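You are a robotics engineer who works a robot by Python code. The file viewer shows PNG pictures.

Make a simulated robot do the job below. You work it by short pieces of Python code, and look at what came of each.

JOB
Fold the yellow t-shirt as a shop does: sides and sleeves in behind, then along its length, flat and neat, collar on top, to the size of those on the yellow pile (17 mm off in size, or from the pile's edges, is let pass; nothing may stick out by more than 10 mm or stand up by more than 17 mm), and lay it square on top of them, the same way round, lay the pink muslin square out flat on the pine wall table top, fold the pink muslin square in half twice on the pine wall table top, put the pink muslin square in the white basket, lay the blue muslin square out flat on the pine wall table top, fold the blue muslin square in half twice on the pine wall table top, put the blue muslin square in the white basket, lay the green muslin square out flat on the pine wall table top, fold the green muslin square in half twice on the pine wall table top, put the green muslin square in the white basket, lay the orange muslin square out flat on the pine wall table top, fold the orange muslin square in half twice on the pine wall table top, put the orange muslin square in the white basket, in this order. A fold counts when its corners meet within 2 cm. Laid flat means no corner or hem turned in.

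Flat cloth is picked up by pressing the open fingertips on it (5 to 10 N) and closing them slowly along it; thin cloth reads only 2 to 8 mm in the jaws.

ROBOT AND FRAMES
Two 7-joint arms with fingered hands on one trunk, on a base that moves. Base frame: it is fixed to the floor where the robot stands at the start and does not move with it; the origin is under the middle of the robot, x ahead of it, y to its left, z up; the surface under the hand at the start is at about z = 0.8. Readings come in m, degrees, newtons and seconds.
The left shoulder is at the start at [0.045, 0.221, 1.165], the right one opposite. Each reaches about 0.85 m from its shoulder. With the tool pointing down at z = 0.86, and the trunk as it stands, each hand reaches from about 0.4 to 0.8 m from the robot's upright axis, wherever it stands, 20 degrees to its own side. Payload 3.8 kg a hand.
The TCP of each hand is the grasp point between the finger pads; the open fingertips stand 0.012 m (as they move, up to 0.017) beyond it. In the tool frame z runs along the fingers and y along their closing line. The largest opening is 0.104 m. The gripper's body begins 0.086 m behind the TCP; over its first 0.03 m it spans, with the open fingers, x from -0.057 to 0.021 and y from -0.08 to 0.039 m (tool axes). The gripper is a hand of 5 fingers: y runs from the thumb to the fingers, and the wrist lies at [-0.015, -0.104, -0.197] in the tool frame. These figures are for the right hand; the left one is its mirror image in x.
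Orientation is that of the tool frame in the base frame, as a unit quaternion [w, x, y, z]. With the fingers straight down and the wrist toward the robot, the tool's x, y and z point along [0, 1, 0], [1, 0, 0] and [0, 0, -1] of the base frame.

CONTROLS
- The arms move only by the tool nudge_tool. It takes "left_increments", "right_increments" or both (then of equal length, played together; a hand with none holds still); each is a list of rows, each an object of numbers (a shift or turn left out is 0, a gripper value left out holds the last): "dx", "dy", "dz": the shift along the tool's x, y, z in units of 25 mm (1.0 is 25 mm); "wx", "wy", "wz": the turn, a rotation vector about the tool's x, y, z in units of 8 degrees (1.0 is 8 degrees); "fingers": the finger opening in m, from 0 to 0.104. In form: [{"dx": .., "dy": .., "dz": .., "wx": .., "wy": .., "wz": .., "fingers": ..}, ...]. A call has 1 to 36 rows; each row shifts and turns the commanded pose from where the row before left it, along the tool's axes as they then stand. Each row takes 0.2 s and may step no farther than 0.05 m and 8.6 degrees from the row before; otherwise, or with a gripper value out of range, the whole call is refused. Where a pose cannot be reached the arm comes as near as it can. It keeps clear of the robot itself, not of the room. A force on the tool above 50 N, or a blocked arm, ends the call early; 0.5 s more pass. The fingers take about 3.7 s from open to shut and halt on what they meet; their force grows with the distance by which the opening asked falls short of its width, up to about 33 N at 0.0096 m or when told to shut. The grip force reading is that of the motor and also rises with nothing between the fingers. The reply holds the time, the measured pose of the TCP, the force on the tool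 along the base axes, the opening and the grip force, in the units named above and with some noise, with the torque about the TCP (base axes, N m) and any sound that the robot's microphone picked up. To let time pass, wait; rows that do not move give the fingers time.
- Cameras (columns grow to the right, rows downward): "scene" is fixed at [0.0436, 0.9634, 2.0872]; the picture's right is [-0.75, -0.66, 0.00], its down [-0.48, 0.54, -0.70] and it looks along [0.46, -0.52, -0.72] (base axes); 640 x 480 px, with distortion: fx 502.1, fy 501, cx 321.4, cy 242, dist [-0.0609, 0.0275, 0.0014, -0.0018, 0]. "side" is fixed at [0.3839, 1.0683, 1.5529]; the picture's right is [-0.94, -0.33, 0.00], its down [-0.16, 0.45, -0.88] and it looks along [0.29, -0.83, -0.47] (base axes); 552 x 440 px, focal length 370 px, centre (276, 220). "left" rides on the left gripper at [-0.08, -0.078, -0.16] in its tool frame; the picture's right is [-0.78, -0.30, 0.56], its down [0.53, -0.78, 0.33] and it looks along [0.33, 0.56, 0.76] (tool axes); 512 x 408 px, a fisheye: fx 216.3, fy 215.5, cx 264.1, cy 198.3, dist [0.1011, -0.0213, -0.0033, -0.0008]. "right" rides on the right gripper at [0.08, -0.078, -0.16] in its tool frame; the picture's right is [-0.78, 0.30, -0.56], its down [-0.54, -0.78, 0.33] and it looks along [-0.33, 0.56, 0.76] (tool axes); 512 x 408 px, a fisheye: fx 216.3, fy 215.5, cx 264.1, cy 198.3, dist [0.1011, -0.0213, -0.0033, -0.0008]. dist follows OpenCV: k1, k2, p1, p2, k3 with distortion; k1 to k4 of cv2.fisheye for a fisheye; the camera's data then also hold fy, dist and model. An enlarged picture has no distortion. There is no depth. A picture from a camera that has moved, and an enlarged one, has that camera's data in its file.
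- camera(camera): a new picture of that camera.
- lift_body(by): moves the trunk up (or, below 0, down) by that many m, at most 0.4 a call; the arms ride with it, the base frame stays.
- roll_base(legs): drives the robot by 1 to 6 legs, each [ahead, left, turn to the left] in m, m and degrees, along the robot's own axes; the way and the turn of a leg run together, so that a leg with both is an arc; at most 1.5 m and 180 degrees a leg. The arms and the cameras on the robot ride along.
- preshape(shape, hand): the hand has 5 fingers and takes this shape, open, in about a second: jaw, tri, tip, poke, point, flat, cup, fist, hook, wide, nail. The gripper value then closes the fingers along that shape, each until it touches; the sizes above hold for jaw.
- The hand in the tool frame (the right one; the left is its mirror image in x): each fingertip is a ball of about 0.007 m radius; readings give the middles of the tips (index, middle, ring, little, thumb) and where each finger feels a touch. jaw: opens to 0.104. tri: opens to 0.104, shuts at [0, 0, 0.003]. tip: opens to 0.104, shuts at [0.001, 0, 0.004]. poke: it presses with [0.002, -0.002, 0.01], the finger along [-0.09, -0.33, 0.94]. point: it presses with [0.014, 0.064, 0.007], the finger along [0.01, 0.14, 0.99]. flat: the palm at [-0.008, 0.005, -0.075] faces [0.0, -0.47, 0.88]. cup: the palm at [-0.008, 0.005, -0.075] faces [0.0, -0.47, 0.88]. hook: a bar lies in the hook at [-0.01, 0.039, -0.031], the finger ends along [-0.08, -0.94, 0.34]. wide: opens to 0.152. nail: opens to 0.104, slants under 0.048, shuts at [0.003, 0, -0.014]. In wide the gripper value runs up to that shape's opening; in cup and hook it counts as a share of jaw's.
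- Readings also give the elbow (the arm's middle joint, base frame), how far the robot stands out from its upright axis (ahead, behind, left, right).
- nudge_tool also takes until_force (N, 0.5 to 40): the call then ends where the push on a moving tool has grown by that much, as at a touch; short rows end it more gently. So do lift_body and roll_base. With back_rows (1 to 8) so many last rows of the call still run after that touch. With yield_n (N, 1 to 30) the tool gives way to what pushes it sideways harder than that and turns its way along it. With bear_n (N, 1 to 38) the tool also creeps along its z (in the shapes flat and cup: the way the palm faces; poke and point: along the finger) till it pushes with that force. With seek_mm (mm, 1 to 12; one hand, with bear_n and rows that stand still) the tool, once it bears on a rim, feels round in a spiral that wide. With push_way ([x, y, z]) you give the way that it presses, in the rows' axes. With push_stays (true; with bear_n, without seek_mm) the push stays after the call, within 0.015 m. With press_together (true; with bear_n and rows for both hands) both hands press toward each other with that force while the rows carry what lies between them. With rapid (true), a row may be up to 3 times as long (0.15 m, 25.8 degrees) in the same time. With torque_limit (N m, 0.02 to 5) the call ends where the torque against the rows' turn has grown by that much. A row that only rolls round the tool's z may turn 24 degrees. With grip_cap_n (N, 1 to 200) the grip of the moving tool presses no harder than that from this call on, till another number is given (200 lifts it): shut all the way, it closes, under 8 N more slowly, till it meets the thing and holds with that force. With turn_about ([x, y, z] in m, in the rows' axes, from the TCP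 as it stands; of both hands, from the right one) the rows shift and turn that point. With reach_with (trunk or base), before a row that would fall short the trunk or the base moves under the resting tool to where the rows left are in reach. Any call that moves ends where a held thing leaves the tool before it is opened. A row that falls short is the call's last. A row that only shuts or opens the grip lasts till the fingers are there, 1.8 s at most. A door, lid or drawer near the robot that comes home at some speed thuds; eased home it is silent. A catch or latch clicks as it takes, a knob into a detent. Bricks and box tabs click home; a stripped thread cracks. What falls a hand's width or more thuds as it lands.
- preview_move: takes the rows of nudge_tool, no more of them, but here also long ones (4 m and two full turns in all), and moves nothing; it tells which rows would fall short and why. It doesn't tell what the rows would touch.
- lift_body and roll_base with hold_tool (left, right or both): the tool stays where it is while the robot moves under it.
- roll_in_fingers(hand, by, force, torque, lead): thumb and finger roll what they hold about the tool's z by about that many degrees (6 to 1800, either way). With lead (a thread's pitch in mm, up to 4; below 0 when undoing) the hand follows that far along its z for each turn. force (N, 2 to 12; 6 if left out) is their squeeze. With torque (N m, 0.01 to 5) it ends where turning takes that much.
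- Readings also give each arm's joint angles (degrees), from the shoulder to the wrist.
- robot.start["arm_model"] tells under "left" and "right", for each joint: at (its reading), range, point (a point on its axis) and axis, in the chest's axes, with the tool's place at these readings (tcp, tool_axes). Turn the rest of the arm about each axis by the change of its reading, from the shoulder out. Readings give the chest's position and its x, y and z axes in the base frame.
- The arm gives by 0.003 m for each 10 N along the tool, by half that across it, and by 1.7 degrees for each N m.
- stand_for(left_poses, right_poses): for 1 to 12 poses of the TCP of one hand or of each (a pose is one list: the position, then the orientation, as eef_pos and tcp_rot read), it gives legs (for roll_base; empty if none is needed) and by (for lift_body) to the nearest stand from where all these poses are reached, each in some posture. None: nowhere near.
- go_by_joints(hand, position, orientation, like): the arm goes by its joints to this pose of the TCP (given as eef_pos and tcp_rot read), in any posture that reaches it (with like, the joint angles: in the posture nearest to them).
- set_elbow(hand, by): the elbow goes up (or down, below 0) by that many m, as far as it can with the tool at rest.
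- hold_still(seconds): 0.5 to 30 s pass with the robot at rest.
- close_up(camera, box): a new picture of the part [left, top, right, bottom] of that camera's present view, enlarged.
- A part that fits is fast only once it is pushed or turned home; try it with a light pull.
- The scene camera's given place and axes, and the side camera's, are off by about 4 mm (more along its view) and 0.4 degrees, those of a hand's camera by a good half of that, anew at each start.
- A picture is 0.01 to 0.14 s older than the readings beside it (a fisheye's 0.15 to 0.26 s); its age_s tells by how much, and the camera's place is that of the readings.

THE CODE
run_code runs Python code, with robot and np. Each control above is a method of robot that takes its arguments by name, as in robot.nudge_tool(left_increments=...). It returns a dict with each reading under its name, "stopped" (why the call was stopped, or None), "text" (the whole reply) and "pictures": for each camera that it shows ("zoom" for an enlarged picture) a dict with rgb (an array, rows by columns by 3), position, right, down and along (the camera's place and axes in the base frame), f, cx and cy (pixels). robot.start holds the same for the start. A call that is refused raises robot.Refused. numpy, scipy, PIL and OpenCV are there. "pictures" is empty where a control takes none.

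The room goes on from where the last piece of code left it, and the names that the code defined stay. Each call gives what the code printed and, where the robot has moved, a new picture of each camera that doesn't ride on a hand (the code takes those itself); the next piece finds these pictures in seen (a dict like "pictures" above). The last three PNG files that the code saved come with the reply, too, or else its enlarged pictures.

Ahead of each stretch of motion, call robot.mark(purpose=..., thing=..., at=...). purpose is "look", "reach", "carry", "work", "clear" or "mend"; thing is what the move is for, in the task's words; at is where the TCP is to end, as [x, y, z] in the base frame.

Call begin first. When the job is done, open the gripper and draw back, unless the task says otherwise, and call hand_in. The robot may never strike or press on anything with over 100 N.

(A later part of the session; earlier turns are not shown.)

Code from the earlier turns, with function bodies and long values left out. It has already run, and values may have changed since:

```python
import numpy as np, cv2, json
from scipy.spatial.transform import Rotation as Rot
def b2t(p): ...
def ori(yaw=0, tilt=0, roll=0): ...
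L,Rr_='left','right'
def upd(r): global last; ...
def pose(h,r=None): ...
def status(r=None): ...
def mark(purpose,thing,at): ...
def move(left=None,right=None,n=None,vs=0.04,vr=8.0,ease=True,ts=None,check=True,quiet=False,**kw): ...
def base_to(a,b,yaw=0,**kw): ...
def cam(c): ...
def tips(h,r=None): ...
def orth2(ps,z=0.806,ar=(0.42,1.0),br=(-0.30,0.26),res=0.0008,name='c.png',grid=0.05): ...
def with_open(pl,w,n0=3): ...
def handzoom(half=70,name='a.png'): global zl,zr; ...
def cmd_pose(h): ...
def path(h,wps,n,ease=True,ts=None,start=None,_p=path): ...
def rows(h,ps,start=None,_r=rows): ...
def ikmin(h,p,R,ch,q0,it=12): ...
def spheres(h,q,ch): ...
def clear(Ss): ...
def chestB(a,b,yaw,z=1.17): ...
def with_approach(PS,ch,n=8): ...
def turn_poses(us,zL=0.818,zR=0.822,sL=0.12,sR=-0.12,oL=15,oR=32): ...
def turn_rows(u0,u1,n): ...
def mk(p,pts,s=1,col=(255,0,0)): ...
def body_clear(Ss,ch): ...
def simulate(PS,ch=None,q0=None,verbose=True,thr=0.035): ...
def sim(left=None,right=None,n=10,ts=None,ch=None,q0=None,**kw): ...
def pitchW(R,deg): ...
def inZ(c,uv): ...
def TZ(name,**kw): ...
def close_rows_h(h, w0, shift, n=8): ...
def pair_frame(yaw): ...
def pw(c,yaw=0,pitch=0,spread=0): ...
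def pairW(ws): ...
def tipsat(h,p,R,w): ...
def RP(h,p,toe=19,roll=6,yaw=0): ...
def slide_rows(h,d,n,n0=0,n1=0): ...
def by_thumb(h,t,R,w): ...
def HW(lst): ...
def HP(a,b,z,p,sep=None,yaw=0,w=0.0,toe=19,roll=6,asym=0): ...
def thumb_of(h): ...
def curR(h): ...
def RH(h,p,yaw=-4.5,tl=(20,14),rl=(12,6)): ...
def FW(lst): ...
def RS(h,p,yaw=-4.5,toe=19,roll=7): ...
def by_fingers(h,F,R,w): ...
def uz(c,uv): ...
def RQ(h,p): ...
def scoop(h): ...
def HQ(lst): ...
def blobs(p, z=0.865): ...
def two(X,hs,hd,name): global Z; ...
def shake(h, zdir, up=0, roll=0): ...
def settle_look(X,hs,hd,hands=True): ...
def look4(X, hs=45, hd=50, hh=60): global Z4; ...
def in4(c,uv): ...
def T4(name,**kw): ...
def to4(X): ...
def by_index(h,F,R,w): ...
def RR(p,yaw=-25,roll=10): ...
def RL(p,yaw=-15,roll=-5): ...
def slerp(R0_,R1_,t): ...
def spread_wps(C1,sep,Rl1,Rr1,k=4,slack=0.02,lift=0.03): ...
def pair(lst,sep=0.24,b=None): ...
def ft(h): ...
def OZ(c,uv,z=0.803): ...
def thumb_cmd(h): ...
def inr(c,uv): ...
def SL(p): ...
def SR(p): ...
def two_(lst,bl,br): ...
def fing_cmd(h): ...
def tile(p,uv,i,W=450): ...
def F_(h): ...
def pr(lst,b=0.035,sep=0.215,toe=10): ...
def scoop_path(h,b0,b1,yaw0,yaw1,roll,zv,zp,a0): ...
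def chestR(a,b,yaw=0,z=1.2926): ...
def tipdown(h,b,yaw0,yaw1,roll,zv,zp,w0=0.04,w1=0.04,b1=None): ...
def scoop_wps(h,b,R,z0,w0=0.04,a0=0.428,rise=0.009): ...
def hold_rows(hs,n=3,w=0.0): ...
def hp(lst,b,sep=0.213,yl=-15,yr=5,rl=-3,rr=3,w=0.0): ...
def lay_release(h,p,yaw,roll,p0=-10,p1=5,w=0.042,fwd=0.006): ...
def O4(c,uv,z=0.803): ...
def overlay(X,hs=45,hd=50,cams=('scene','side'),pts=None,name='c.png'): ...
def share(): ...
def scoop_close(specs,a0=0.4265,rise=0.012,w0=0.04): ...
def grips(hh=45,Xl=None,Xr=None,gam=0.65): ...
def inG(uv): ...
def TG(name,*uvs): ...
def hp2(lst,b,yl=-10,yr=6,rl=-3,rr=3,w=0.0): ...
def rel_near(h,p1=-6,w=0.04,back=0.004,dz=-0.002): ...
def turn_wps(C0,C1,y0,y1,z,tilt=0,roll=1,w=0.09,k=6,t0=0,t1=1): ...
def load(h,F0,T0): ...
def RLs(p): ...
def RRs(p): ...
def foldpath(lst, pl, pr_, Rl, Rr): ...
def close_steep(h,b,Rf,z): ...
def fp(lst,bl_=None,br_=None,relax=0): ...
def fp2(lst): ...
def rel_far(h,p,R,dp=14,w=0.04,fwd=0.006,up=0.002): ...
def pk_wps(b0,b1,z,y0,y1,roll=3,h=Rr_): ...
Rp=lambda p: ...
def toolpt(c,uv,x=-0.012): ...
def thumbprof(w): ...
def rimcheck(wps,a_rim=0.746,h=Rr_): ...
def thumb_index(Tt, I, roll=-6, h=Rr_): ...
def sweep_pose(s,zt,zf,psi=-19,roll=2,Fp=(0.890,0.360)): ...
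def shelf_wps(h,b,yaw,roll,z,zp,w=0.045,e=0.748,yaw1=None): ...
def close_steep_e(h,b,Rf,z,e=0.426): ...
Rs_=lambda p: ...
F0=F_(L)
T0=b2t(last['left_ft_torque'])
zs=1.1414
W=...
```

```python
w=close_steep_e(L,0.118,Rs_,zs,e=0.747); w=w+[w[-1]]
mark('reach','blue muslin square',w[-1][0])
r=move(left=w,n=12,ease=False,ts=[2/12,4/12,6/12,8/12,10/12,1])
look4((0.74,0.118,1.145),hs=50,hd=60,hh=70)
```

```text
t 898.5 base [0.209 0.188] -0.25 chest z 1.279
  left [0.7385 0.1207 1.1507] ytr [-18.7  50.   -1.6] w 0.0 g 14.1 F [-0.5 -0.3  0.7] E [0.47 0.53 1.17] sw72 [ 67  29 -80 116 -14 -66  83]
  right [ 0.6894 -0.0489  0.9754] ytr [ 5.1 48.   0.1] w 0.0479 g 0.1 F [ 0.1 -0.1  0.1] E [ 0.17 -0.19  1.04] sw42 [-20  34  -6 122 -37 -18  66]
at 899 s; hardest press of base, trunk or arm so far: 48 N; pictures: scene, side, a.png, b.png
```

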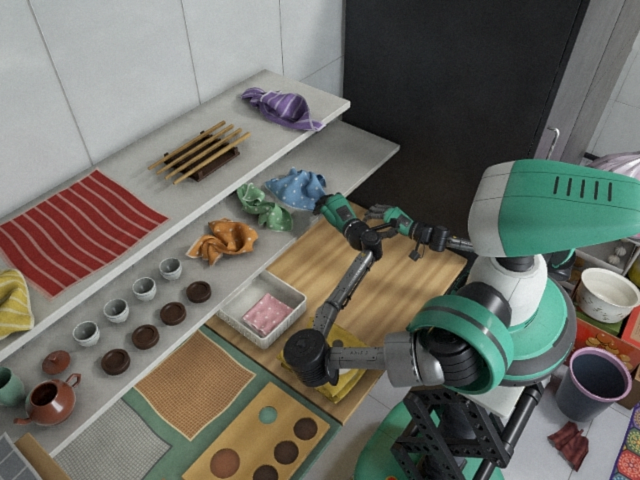

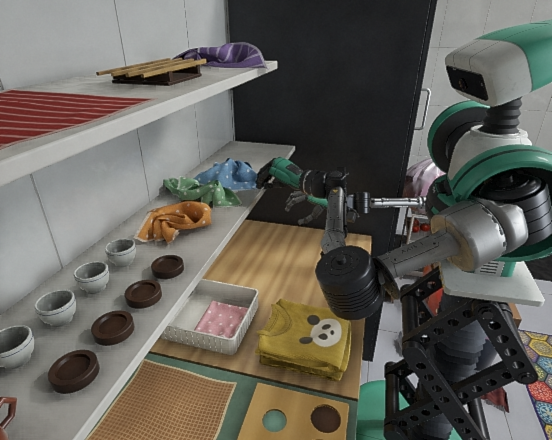

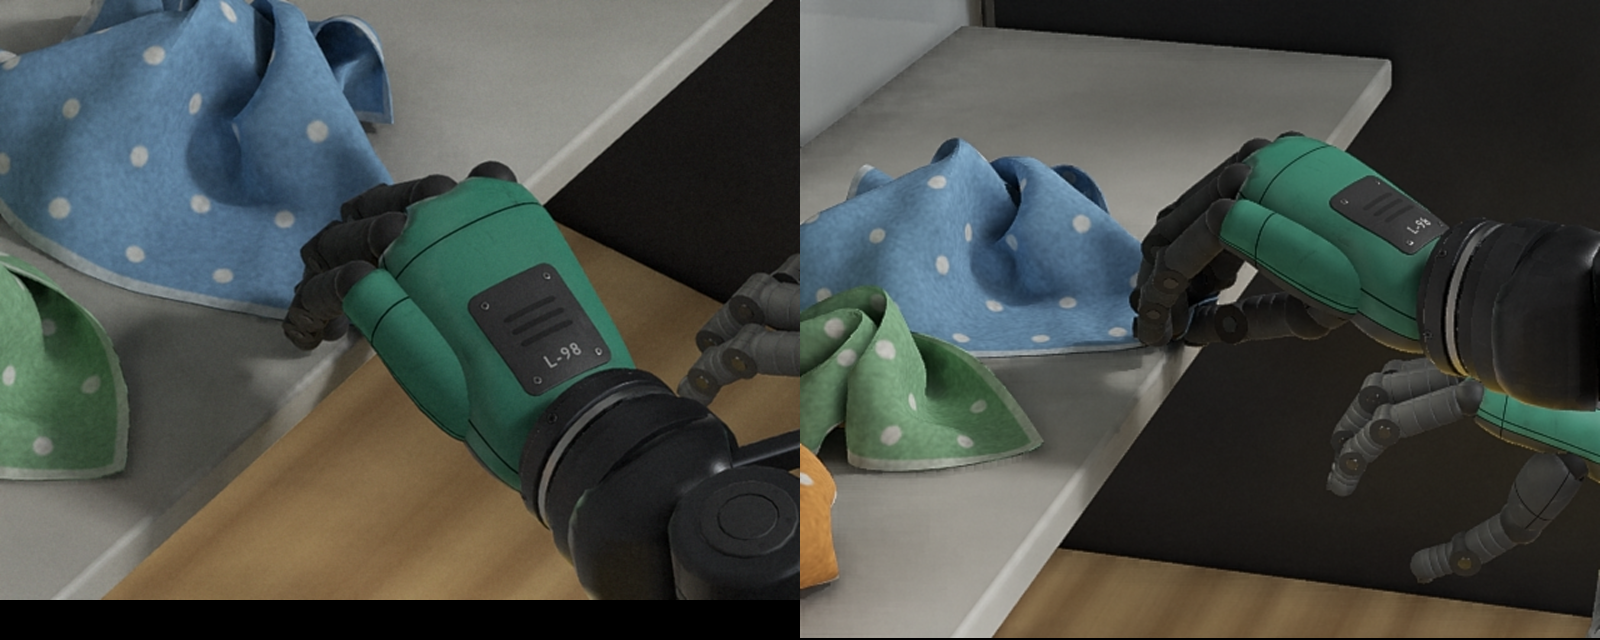

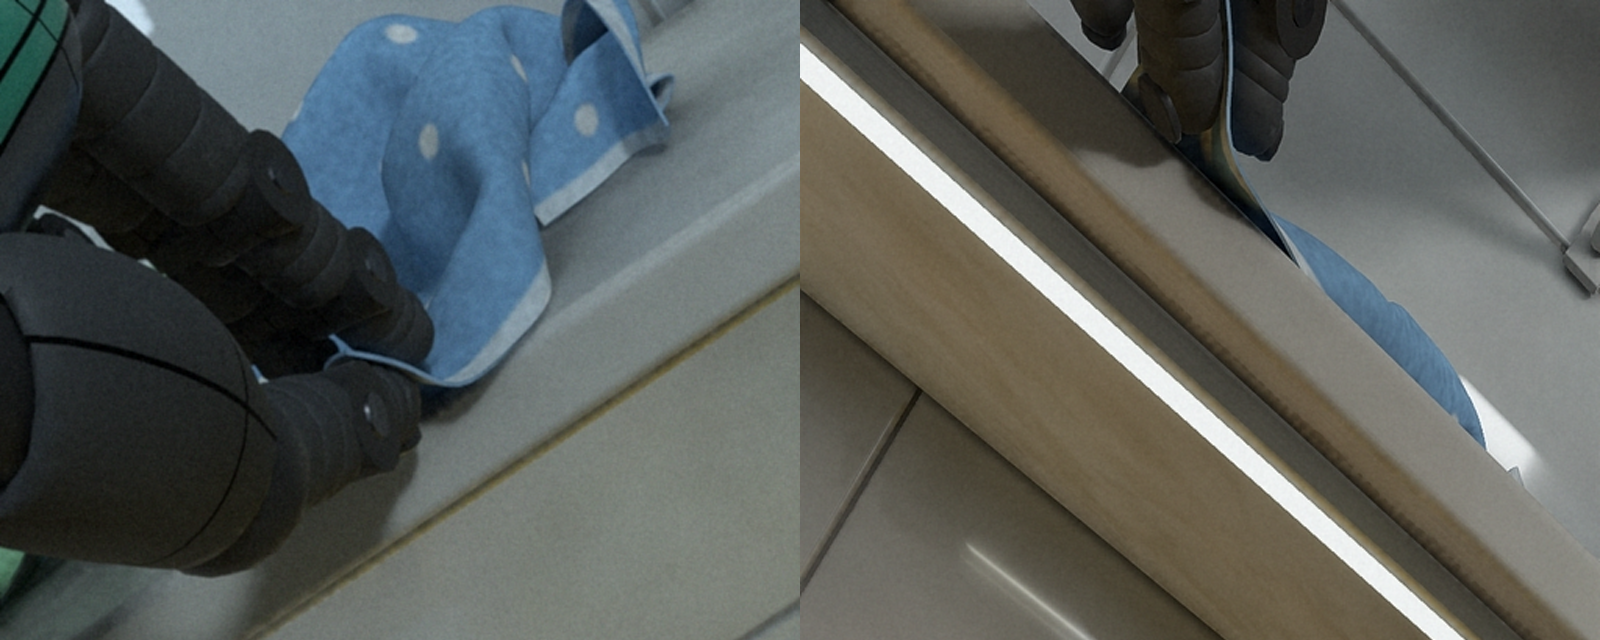

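```python
wl=[((0.733,0.122,1.20),ori(-14,47,-1),0.0),((0.722,0.135,1.275),ori(0,45,0),0.0)]
print(sim(left=wl,n=8)[:3])
mark('carry','blue muslin square',(0.45,0.07,1.275))
r=move(left=wl,n=8)
look4((0.78,0.118,1.2),hs=70,hd=80,hh=120)
```

```text
err {'left': 0} arm-arm (0.159, 'cam', 'cam', 0) {}
   left [ 81.  15. -70. 114.   2. -99.  71.] sw72 E [0.51 0.46 1.23]
({'left': 0}, (0.159, 'cam', 'cam', 0), {('left', 'fridge'): (0.325, 'cam', 7), ('left', 'shelf'): (0.053, 'knuck', 0), ('left', 'shelf2'): (0.07, 'palm', 7), ('left', 'table'): (0.3, 'elbow', 0), ('left', 'basket'): (0.329, 'flange', 0), ('left', 'pile'): (0.236, 'elbow', 0), ('left', 'wall'): (0.251, 'knuck', 0), ('left', 'body'): (0.153, 'wrist', 7), ('right', 'fridge'): (0.115, 'fore', 0), ('right', 'shelf'): (0.086, 'knuck', 0), ('right', 'shelf2'): (0.382, 'palm', 0), ('right', 'table'): (0.179, 'flange', 0), ('right', 'basket'): (0.317, 'cam', 0), ('right', 'pile'): (0.256, 'cam', 0), ('right', 'wall'): (0.306, 'knuck', 0), ('right', 'body'): (0.168, 'fore', 0)})
t 901.5 base [0.209 0.188] -0.25 chest z 1.28
  left [0.7226 0.1348 1.2756] ytr [-0.1 44.9  0.2] w 0.0 g 12.7 F [-0.2  0.   0.6] E [0.51 0.46 1.23] sw72 [ 81  15 -70 114   2 -99  71]
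  right [ 0.6895 -0.0491  0.9754] ytr [ 5.1 48.   0.1] w 0.0479 g 0.0 F [0.  0.  0.1] E [ 0.16 -0.19  1.04] sw42 [-20  34  -6 122 -37 -18  66]
at 903 s; hardest press of base, trunk or arm so far: 48 N; pictures: scene, side, a.png, b.png
```

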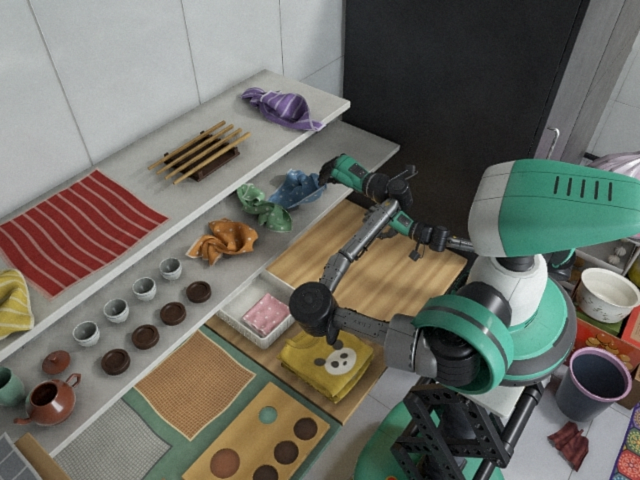

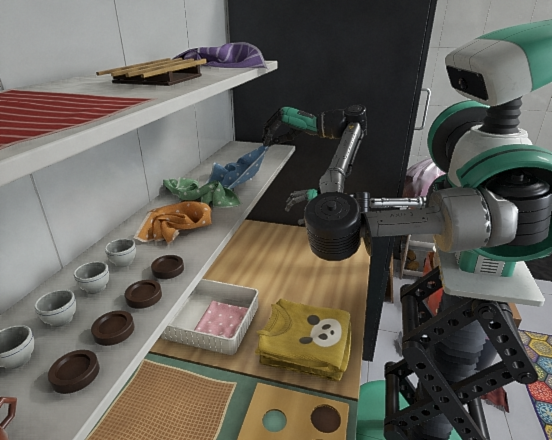

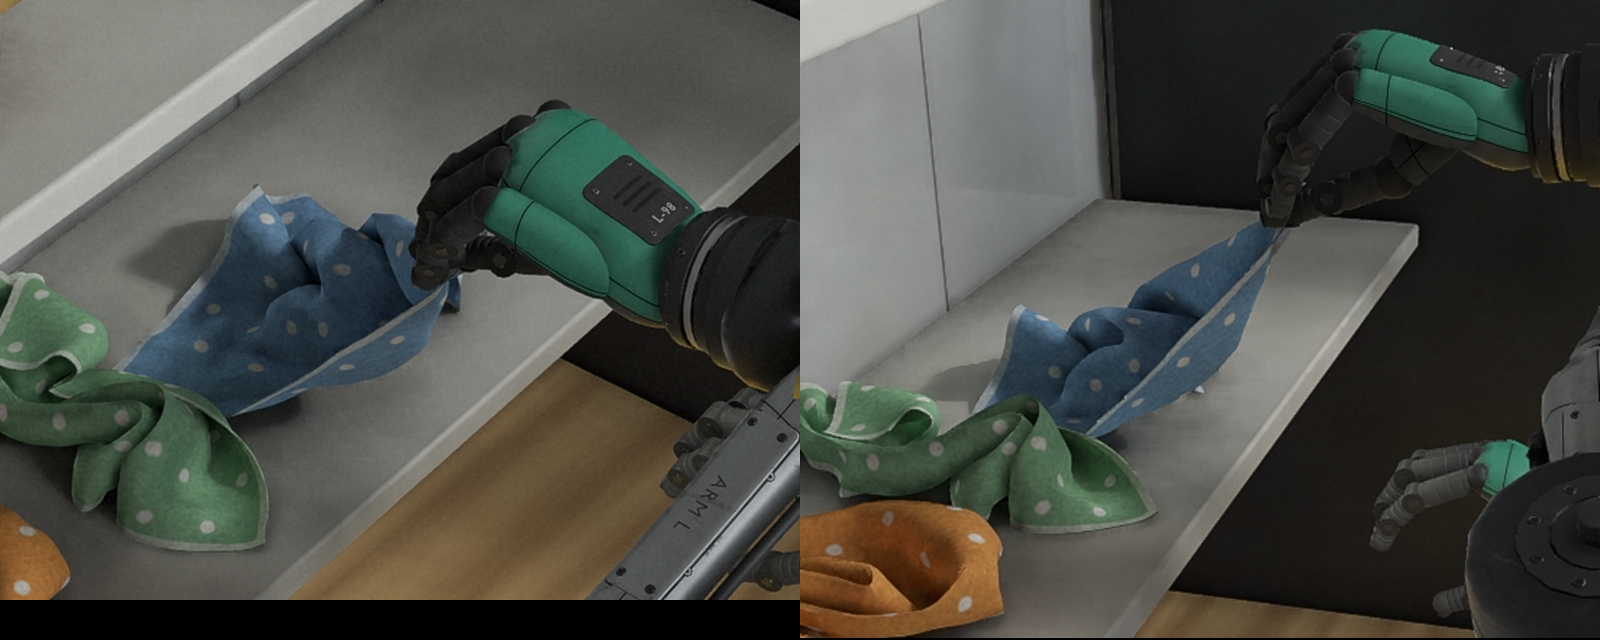

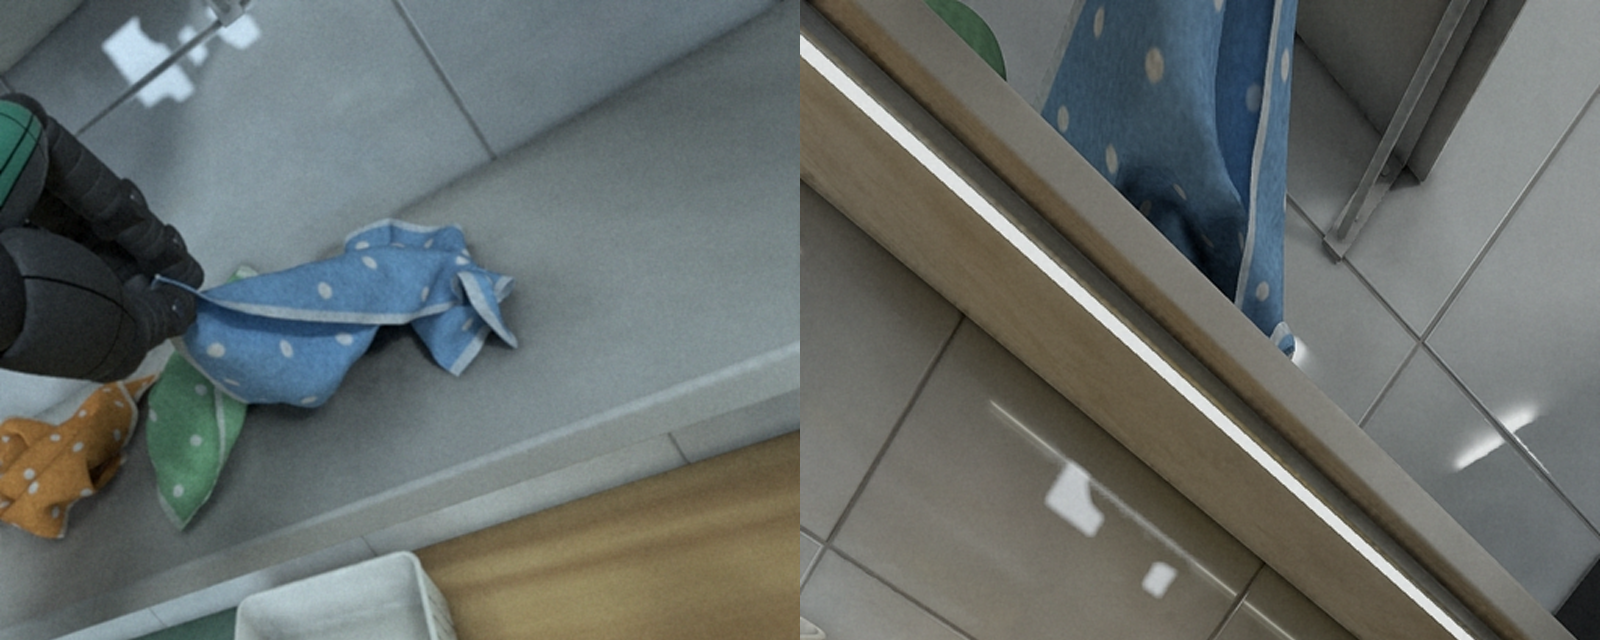

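```python
r=base_to(-0.067,0.118,0)
p=pose(L)[0]
look4((p[0],p[1],1.10),hs=90,hd=100,hh=170)
```

```text
t 905.4 base [-0.073  0.118] -0.15 chest z 1.279
  left [0.4424 0.0672 1.2762] ytr [ 0.4 45.   0.2] w 0.0 g 14.3 F [-0.5  0.   0.5] E [0.23 0.39 1.23] sw72 [ 81  15 -70 114   2 -98  71]
  right [ 0.411  -0.1164  0.976 ] ytr [ 5.6 48.1  0. ] w 0.0479 g 0.1 F [-0.1 -0.1  0.2] E [-0.11 -0.26  1.04] sw42 [-20  34  -6 122 -37 -18  66]
at 911 s; hardest press of base, trunk or arm so far: 48 N; pictures: scene, side, a.png, b.png
```

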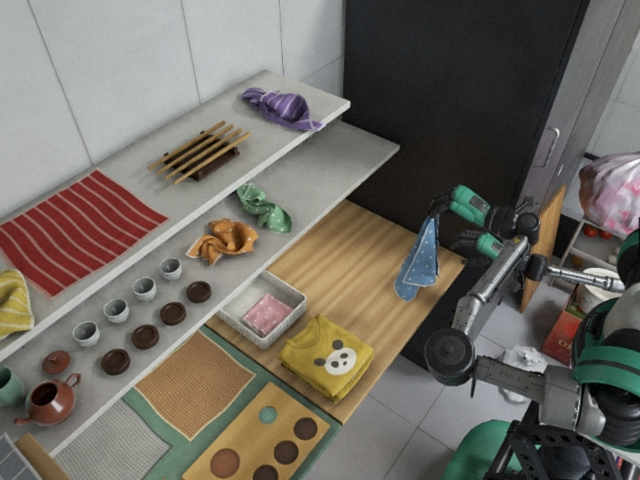

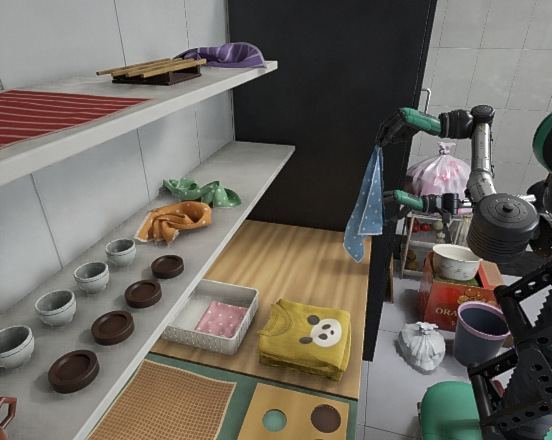

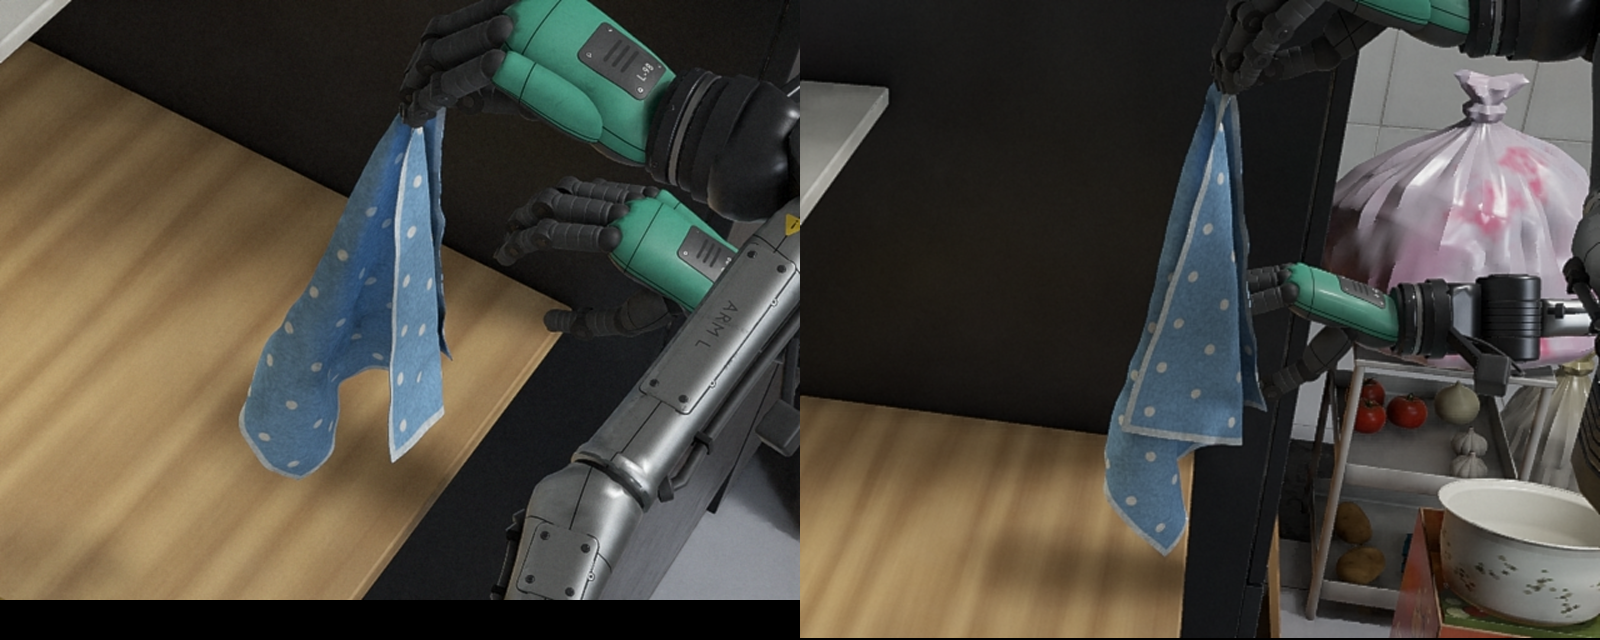

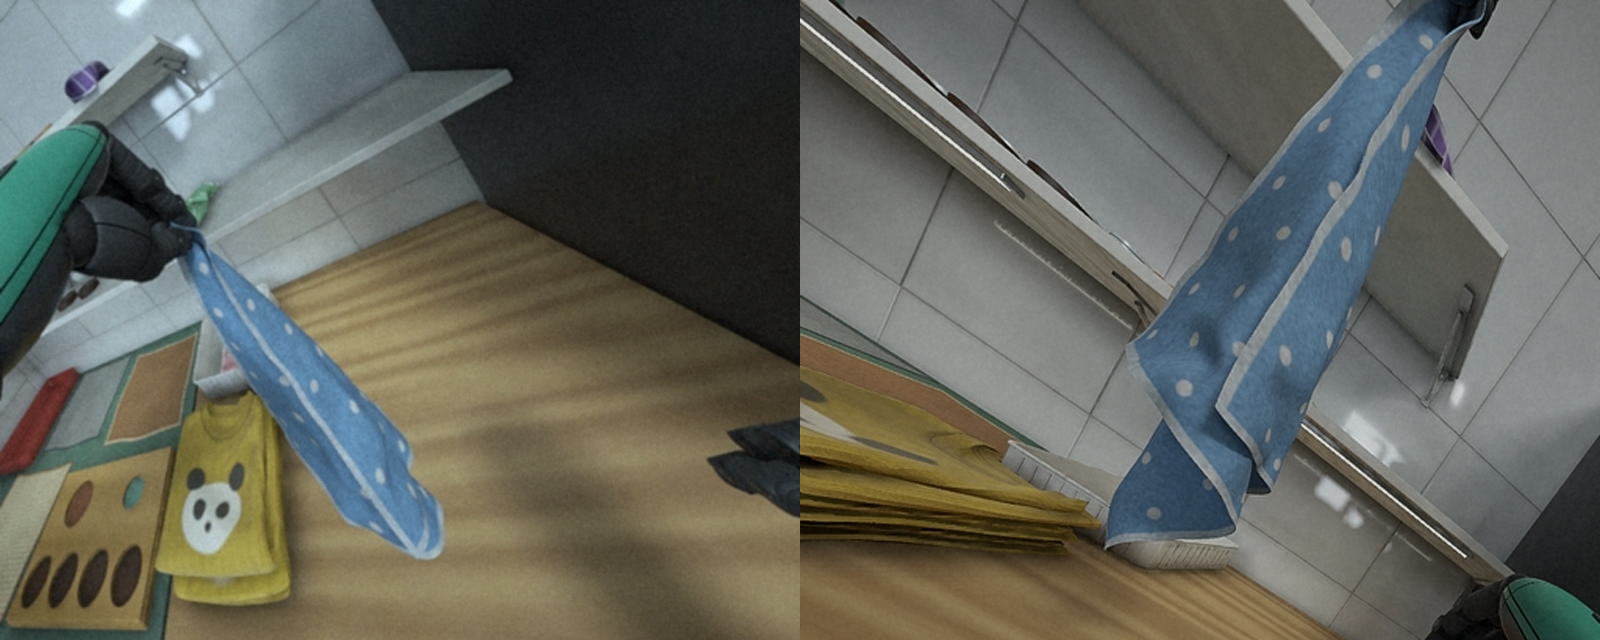

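```python
Q=T4('Q',scene=(452,358),side=(1265,410),right=(1218,405))
Ql=T4('Ql',scene=(392,461),side=(1124,430))
Qlf=T4('Ql fold',scene=(443,412),side=(1242,444))
B=T4('bottom',scene=(300,477),side=(1166,554),right=(1107,548))
look4(Q,hs=30,hd=35,hh=70)
```

```text
Q [0.3991 0.0474 1.0361] [array([ 4.7, 19.7]), array([-7.1, -9.9]), array([5.8, 2.3])]
Ql [0.4535 0.0667 0.9848] [array([-29.9, -38.5]), array([30.8, 20.3])]
Ql fold [0.4041 0.0389 0.9917] [array([1.6, 2.9]), array([-1.8, -1.6])]
bottom [0.4576 0.0977 0.927 ] [array([10.6, 14.2]), array([-9.9, -5.2]), array([ 3.6, -1.8])]
at 915 s; hardest press of base, trunk or arm so far: 48 N; pictures: a.png, b.png
```

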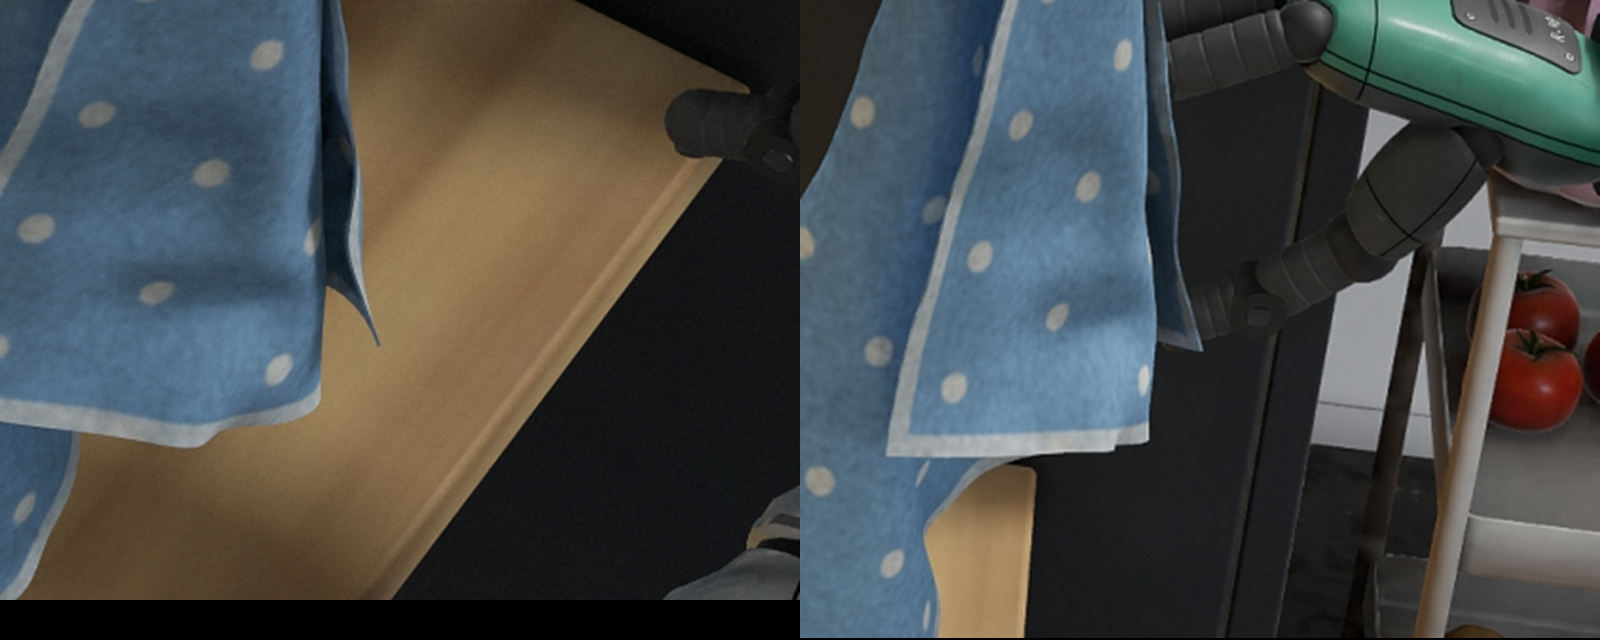

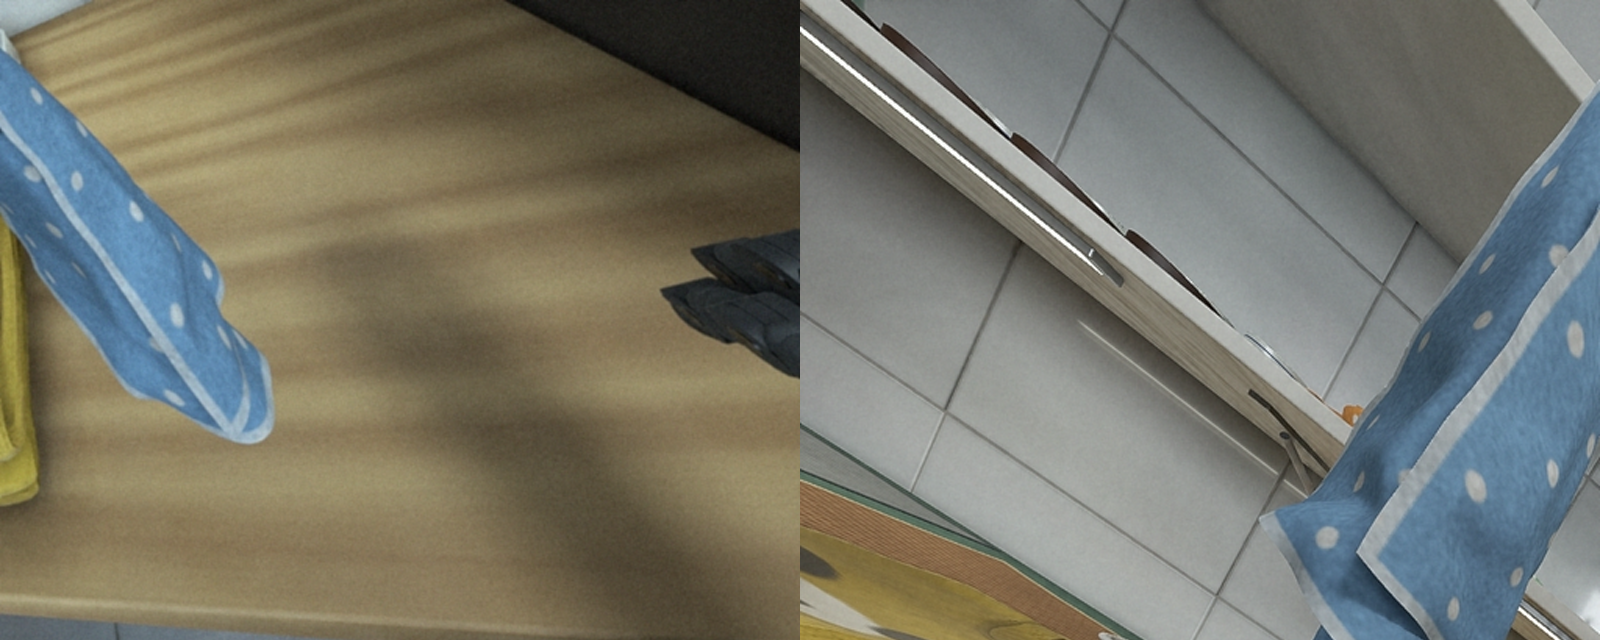

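```python
look4((0.43,0.07,1.05),hs=55,hd=65,hh=130)
```

```text
at 915 s; hardest press of base, trunk or arm so far: 48 N; pictures: a.png, b.png
```

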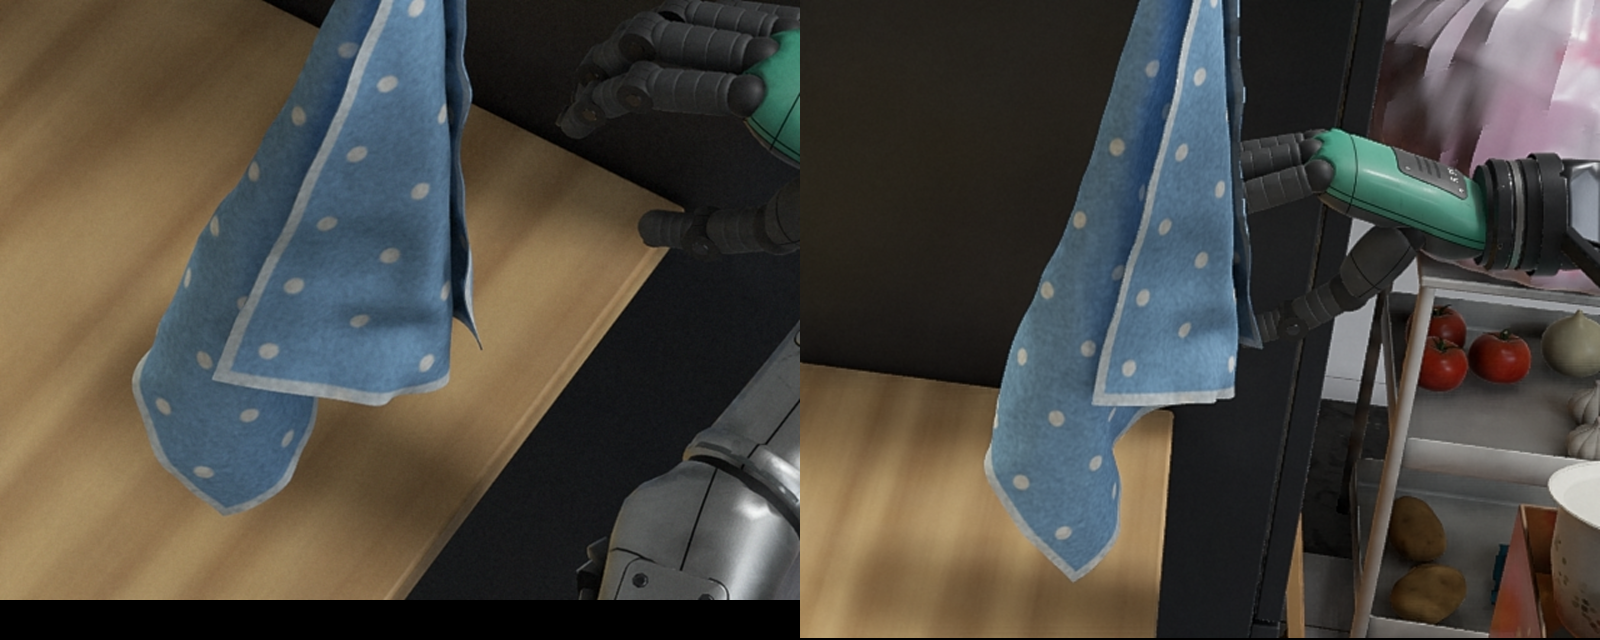

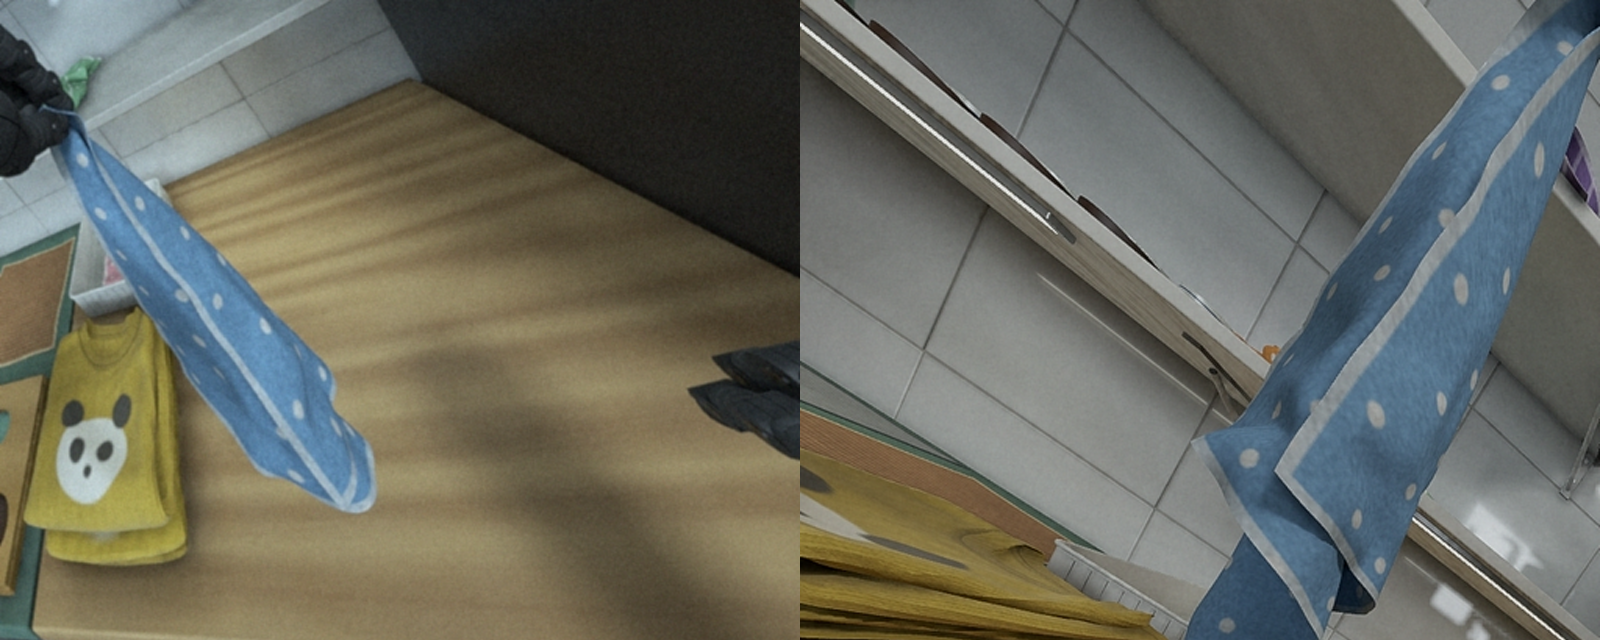

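```python
Q=T4('Q',scene=(482,350),side=(1262,347),right=(1275,472),left=(343,511))
Qh=T4('Qhem',right=(1376,598),left=(370,470))
Ql=T4('Ql',scene=(213,378),side=(1092,404))
Qlf=T4('Ql fold',scene=(448,385),side=(1234,398))
Qlf=T4('Ql fold2',scene=(385,405),side=(1215,403),right=(1191,443))
B=T4('bottom',scene=(225,516),side=(1074,581))
print(pose(L)[0])
```

```text
Q [0.3979 0.0592 1.0336] [array([2.1, 3.6]), array([3.9, 1.6]), array([7.5, 5.5]), array([-4.6, -4.8])]
Qhem [0.4181 0.0322 1.0176] [array([-11.7,  -8.3]), array([ 6.9, -6.1])]
Ql [0.4735 0.1327 1.0343] [array([0.1, 0.1]), array([0.1, 0.1])]
Ql fold [0.4093 0.0567 1.0042] [array([0.3, 0.4]), array([-0.1, -0.1])]
Ql fold2 [0.4177 0.1011 1.0254] [array([-3. ,  5.2]), array([3.2, 0. ]), array([7.5, 2.6])]
bottom [0.4719 0.0991 0.9157] [array([-0.1, -0.2]), array([0.3, 0.2])]
[0.4424 0.0672 1.2762]
at 915 s; hardest press of base, trunk or arm so far: 48 N; pictures: none, as the robot has not moved
```

```python
for P in [(0.56,0.16,1.275),(0.57,0.22,1.275),(0.585,0.276,1.275)]:
  for o in [(50,35,20),(65,45,0),(70,40,10),(55,25,0)]:
    Rm=Rot.from_euler('z',o[0],degrees=True).as_matrix()@ori(0,o[1],o[2])
    print(P,o); e=sim(left=[(P,Rm,0.0)],n=14)
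```

```text
(0.56, 0.16, 1.275) (50, 35, 20)
err {'left': 0.0001} arm-arm (0.252, 'cam', 'palm', 4) {}
   left [  98.  -21.  -73.   26.    4. -106.   61.] sw77 E [0.21 0.21 1.32]
(0.56, 0.16, 1.275) (65, 45, 0)
err {'left': 0.0111} arm-arm (0.238, 'wrist', 'palm', 9) {}
   left [  99.  -23.  -90.   25.   12. -111.   88.] sw94 E [0.2  0.2  1.31]
(0.56, 0.16, 1.275) (70, 40, 10)
err {'left': 0.0396} arm-arm (0.247, 'cam', 'palm', 3) {}
   left [ 109.  -22. -119.   28.   53. -112.   88.] sw128 E [0.2  0.21 1.34]
(0.56, 0.16, 1.275) (55, 25, 0)
err {'left': 0.0002} arm-arm (0.259, 'cam', 'palm', 0) {}
   left [  98.  -14.  -68.   37.   11. -111.   81.] sw73 E [0.22 0.25 1.32]
(0.57, 0.22, 1.275) (50, 35, 20)
err {'left': 0.0001} arm-arm (0.257, 'cam', 'palm', 1) {}
   left [  95.   -6.  -73.   46.    4. -110.   60.] sw76 E [0.23 0.28 1.3 ]
(0.57, 0.22, 1.275) (65, 45, 0)
err {'left': 0.0001} arm-arm (0.25, 'cam', 'palm', 3) {}
   left [  86.  -15.  -56.   36.  -30. -111.   77.] sw55 E [0.22 0.24 1.27]
(0.57, 0.22, 1.275) (70, 40, 10)
err {'left': 0.0172} arm-arm (0.252, 'cam', 'palm', 2) {}
   left [  91.  -23.  -40.   21.  -40. -109.   69.] sw40 E [0.21 0.21 1.3 ]
(0.57, 0.22, 1.275) (55, 25, 0)
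err {'left': 0} arm-arm (0.26, 'cam', 'palm', 0) {}
   left [  92.   -3.  -62.   50.    4. -113.   76.] sw65 E [0.24 0.3  1.3 ]
(0.585, 0.276, 1.275) (50, 35, 20)
err {'left': 0} arm-arm (0.259, 'cam', 'palm', 0) {}
   left [  94.    3.  -73.   52.    4. -108.   58.] sw75 E [0.24 0.33 1.3 ]
(0.585, 0.276, 1.275) (65, 45, 0)
err {'left': 0.0001} arm-arm (0.255, 'cam', 'palm', 2) {}
   left [  88.   -3.  -67.   45.  -16. -112.   78.] sw68 E [0.24 0.3  1.27]
(0.585, 0.276, 1.275) (70, 40, 10)
err {'left': 0.0076} arm-arm (0.256, 'cam', 'palm', 1) {}
   left [  98.  -23.  -50.    4.  -25. -100.   73.] sw-127 E [0.2  0.21 1.33]
(0.585, 0.276, 1.275) (55, 25, 0)
err {'left': 0} arm-arm (0.262, 'cam', 'palm', 0) {}
   left [  91.    5.  -61.   55.    5. -110.   74.] sw64 E [0.24 0.34 1.29]
at 915 s; hardest press of base, trunk or arm so far: 48 N; pictures: none, as the robot has not moved
```

```python
Ph=np.array((0.565,0.245,1.278)); Rh=ori(52,35,20)
print(sim(left=[(Ph,Rh,0.0)],n=16)[:2])
mark('carry','blue muslin square',Ph)
r=move(left=[(Ph,Rh,0.0)],n=16)
r=upd(robot.hold_still(seconds=1.5))
```

```text
err {'left': 0} arm-arm (0.258, 'cam', 'palm', 0) {}
   left [  94.   -2.  -73.   50.    3. -112.   60.] sw76 E [0.24 0.3  1.3 ]
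({'left': 0}, (0.258, 'cam', 'palm', 0))
t 918.1 base [-0.073  0.118] -0.15 chest z 1.279
  left [0.5677 0.2458 1.2774] ytr [52.2 35.2 19.8] w 0.0 g 13.4 F [0.5 0.8 0.4] E [0.24 0.3  1.3 ] sw74 [  94   -2  -72   51    2 -112   59]
  right [ 0.4126 -0.1164  0.9754] ytr [ 5.6 48.   0.1] w 0.0479 g 0.0 F [ 0.1 -0.   0.1] E [-0.11 -0.26  1.04] sw42 [-20  34  -6 122 -37 -18  66]
at 920 s; hardest press of base, trunk or arm so far: 48 N; pictures: scene, side
```

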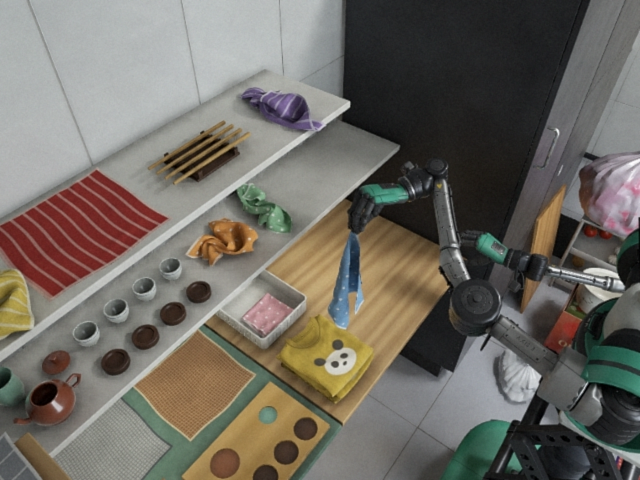

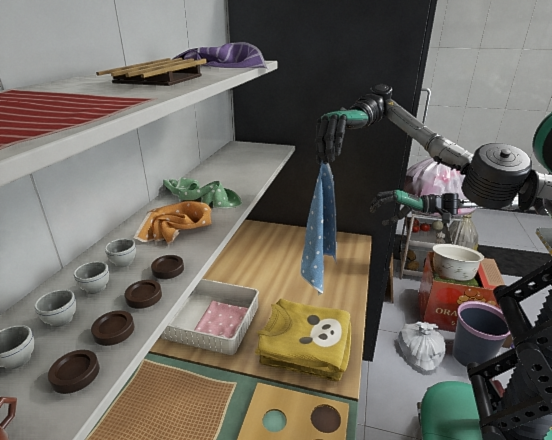

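```python
look4((0.565,0.24,1.07),hs=65,hd=85,hh=90)
```

```text
at 920 s; hardest press of base, trunk or arm so far: 48 N; pictures: a.png, b.png
```

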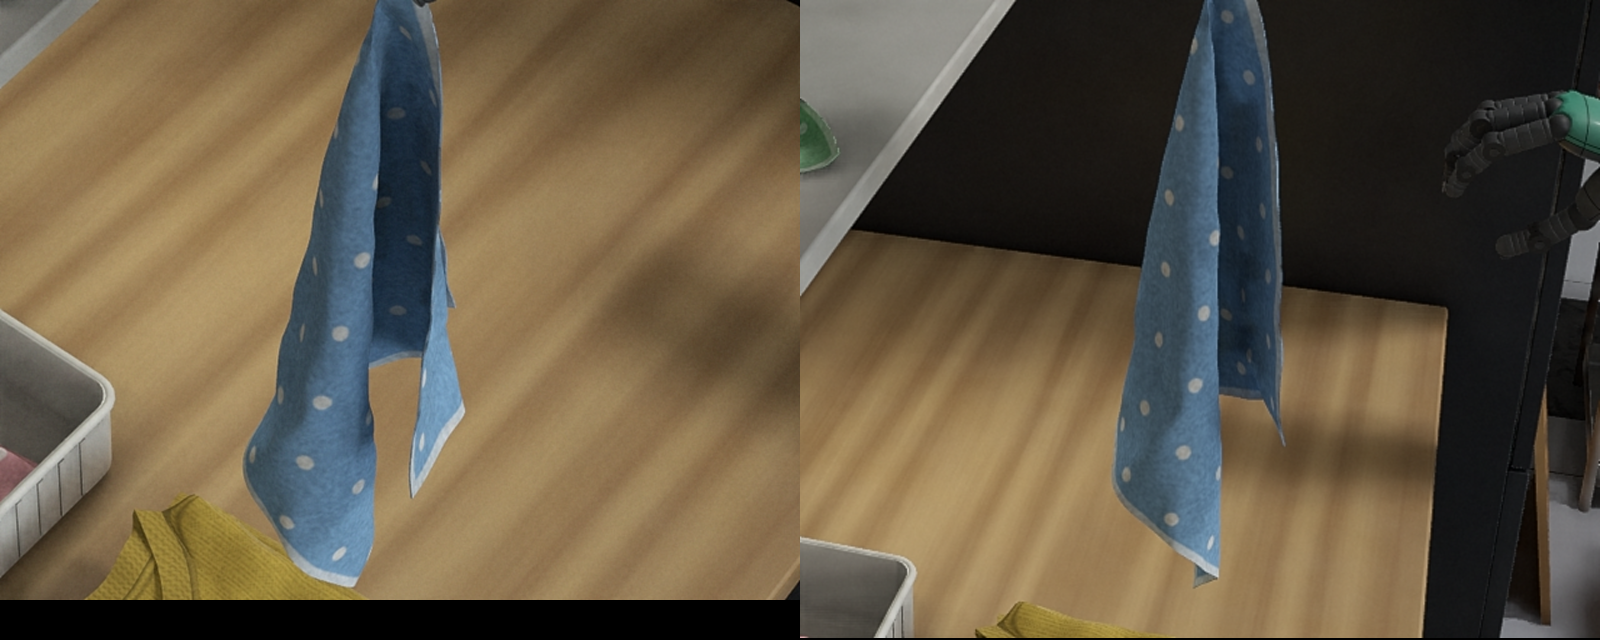

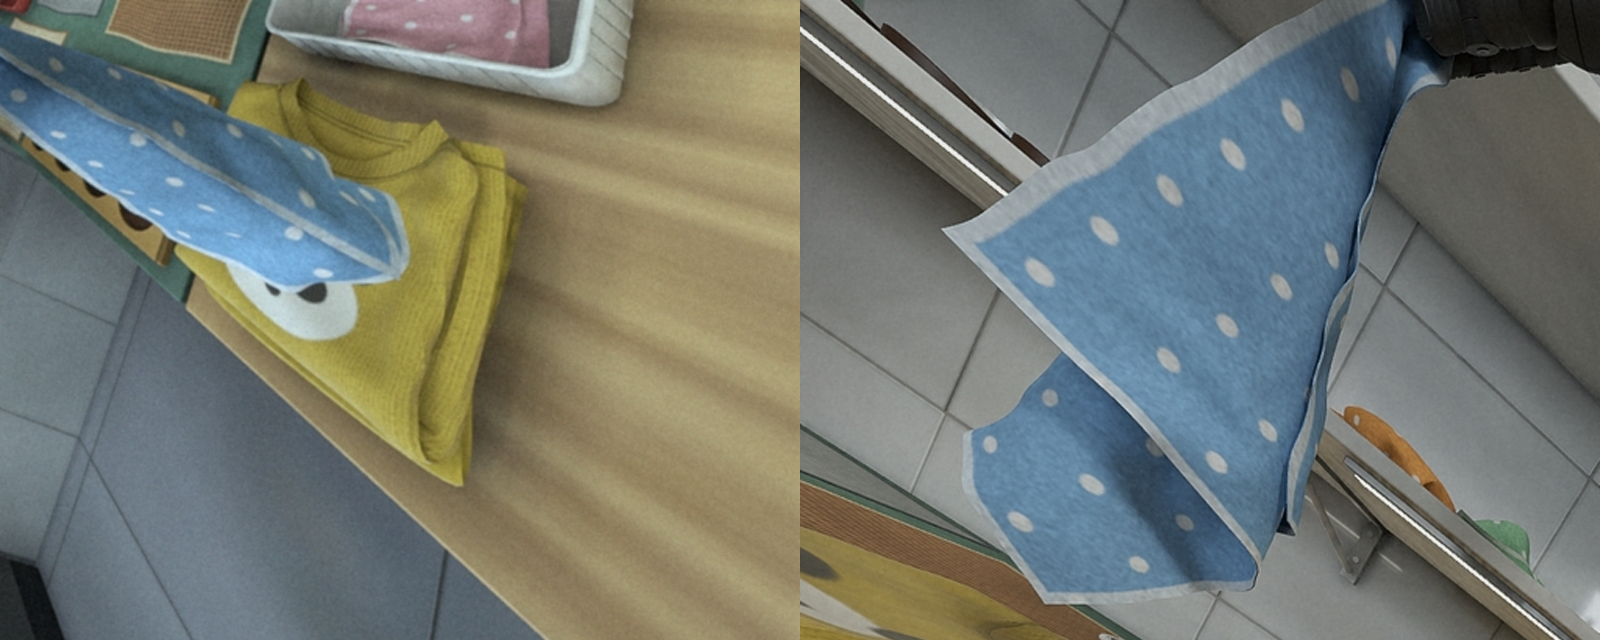

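```python
Q=T4('Q',scene=(454,308),right=(1293,531),left=(397,281))
Ql=T4('Ql',scene=(412,497),side=(1285,446),right=(942,229))
f1=T4('Ql hem pt',scene=(464,411),side=(1266,401))
print(pose(L)[0])
for c in ('left','right'): print(c, b2t(Z4[c]['position']))
look4(Q+np.array([0,0,0.02]),hs=30,hd=35,hh=40)
```

```text
Q [0.5553 0.2033 1.0324] [array([5.3, 6.2]), array([4.7, 2. ]), array([-3.4, -5.3])]
Ql [0.5093 0.3092 1.0452] [array([-1. ,  7.7]), array([3.4, 1.2]), array([16.9,  8.1])]
Ql hem pt [0.5279 0.2407 1.025 ] [array([-0.5, -1. ]), array([0.7, 0.6])]
[0.5675 0.2457 1.2771]
left [0.5568 0.0157 1.3304]
right [ 0.2275 -0.0709  1.0231]
at 920 s; hardest press of base, trunk or arm so far: 48 N; pictures: a.png, b.png
```

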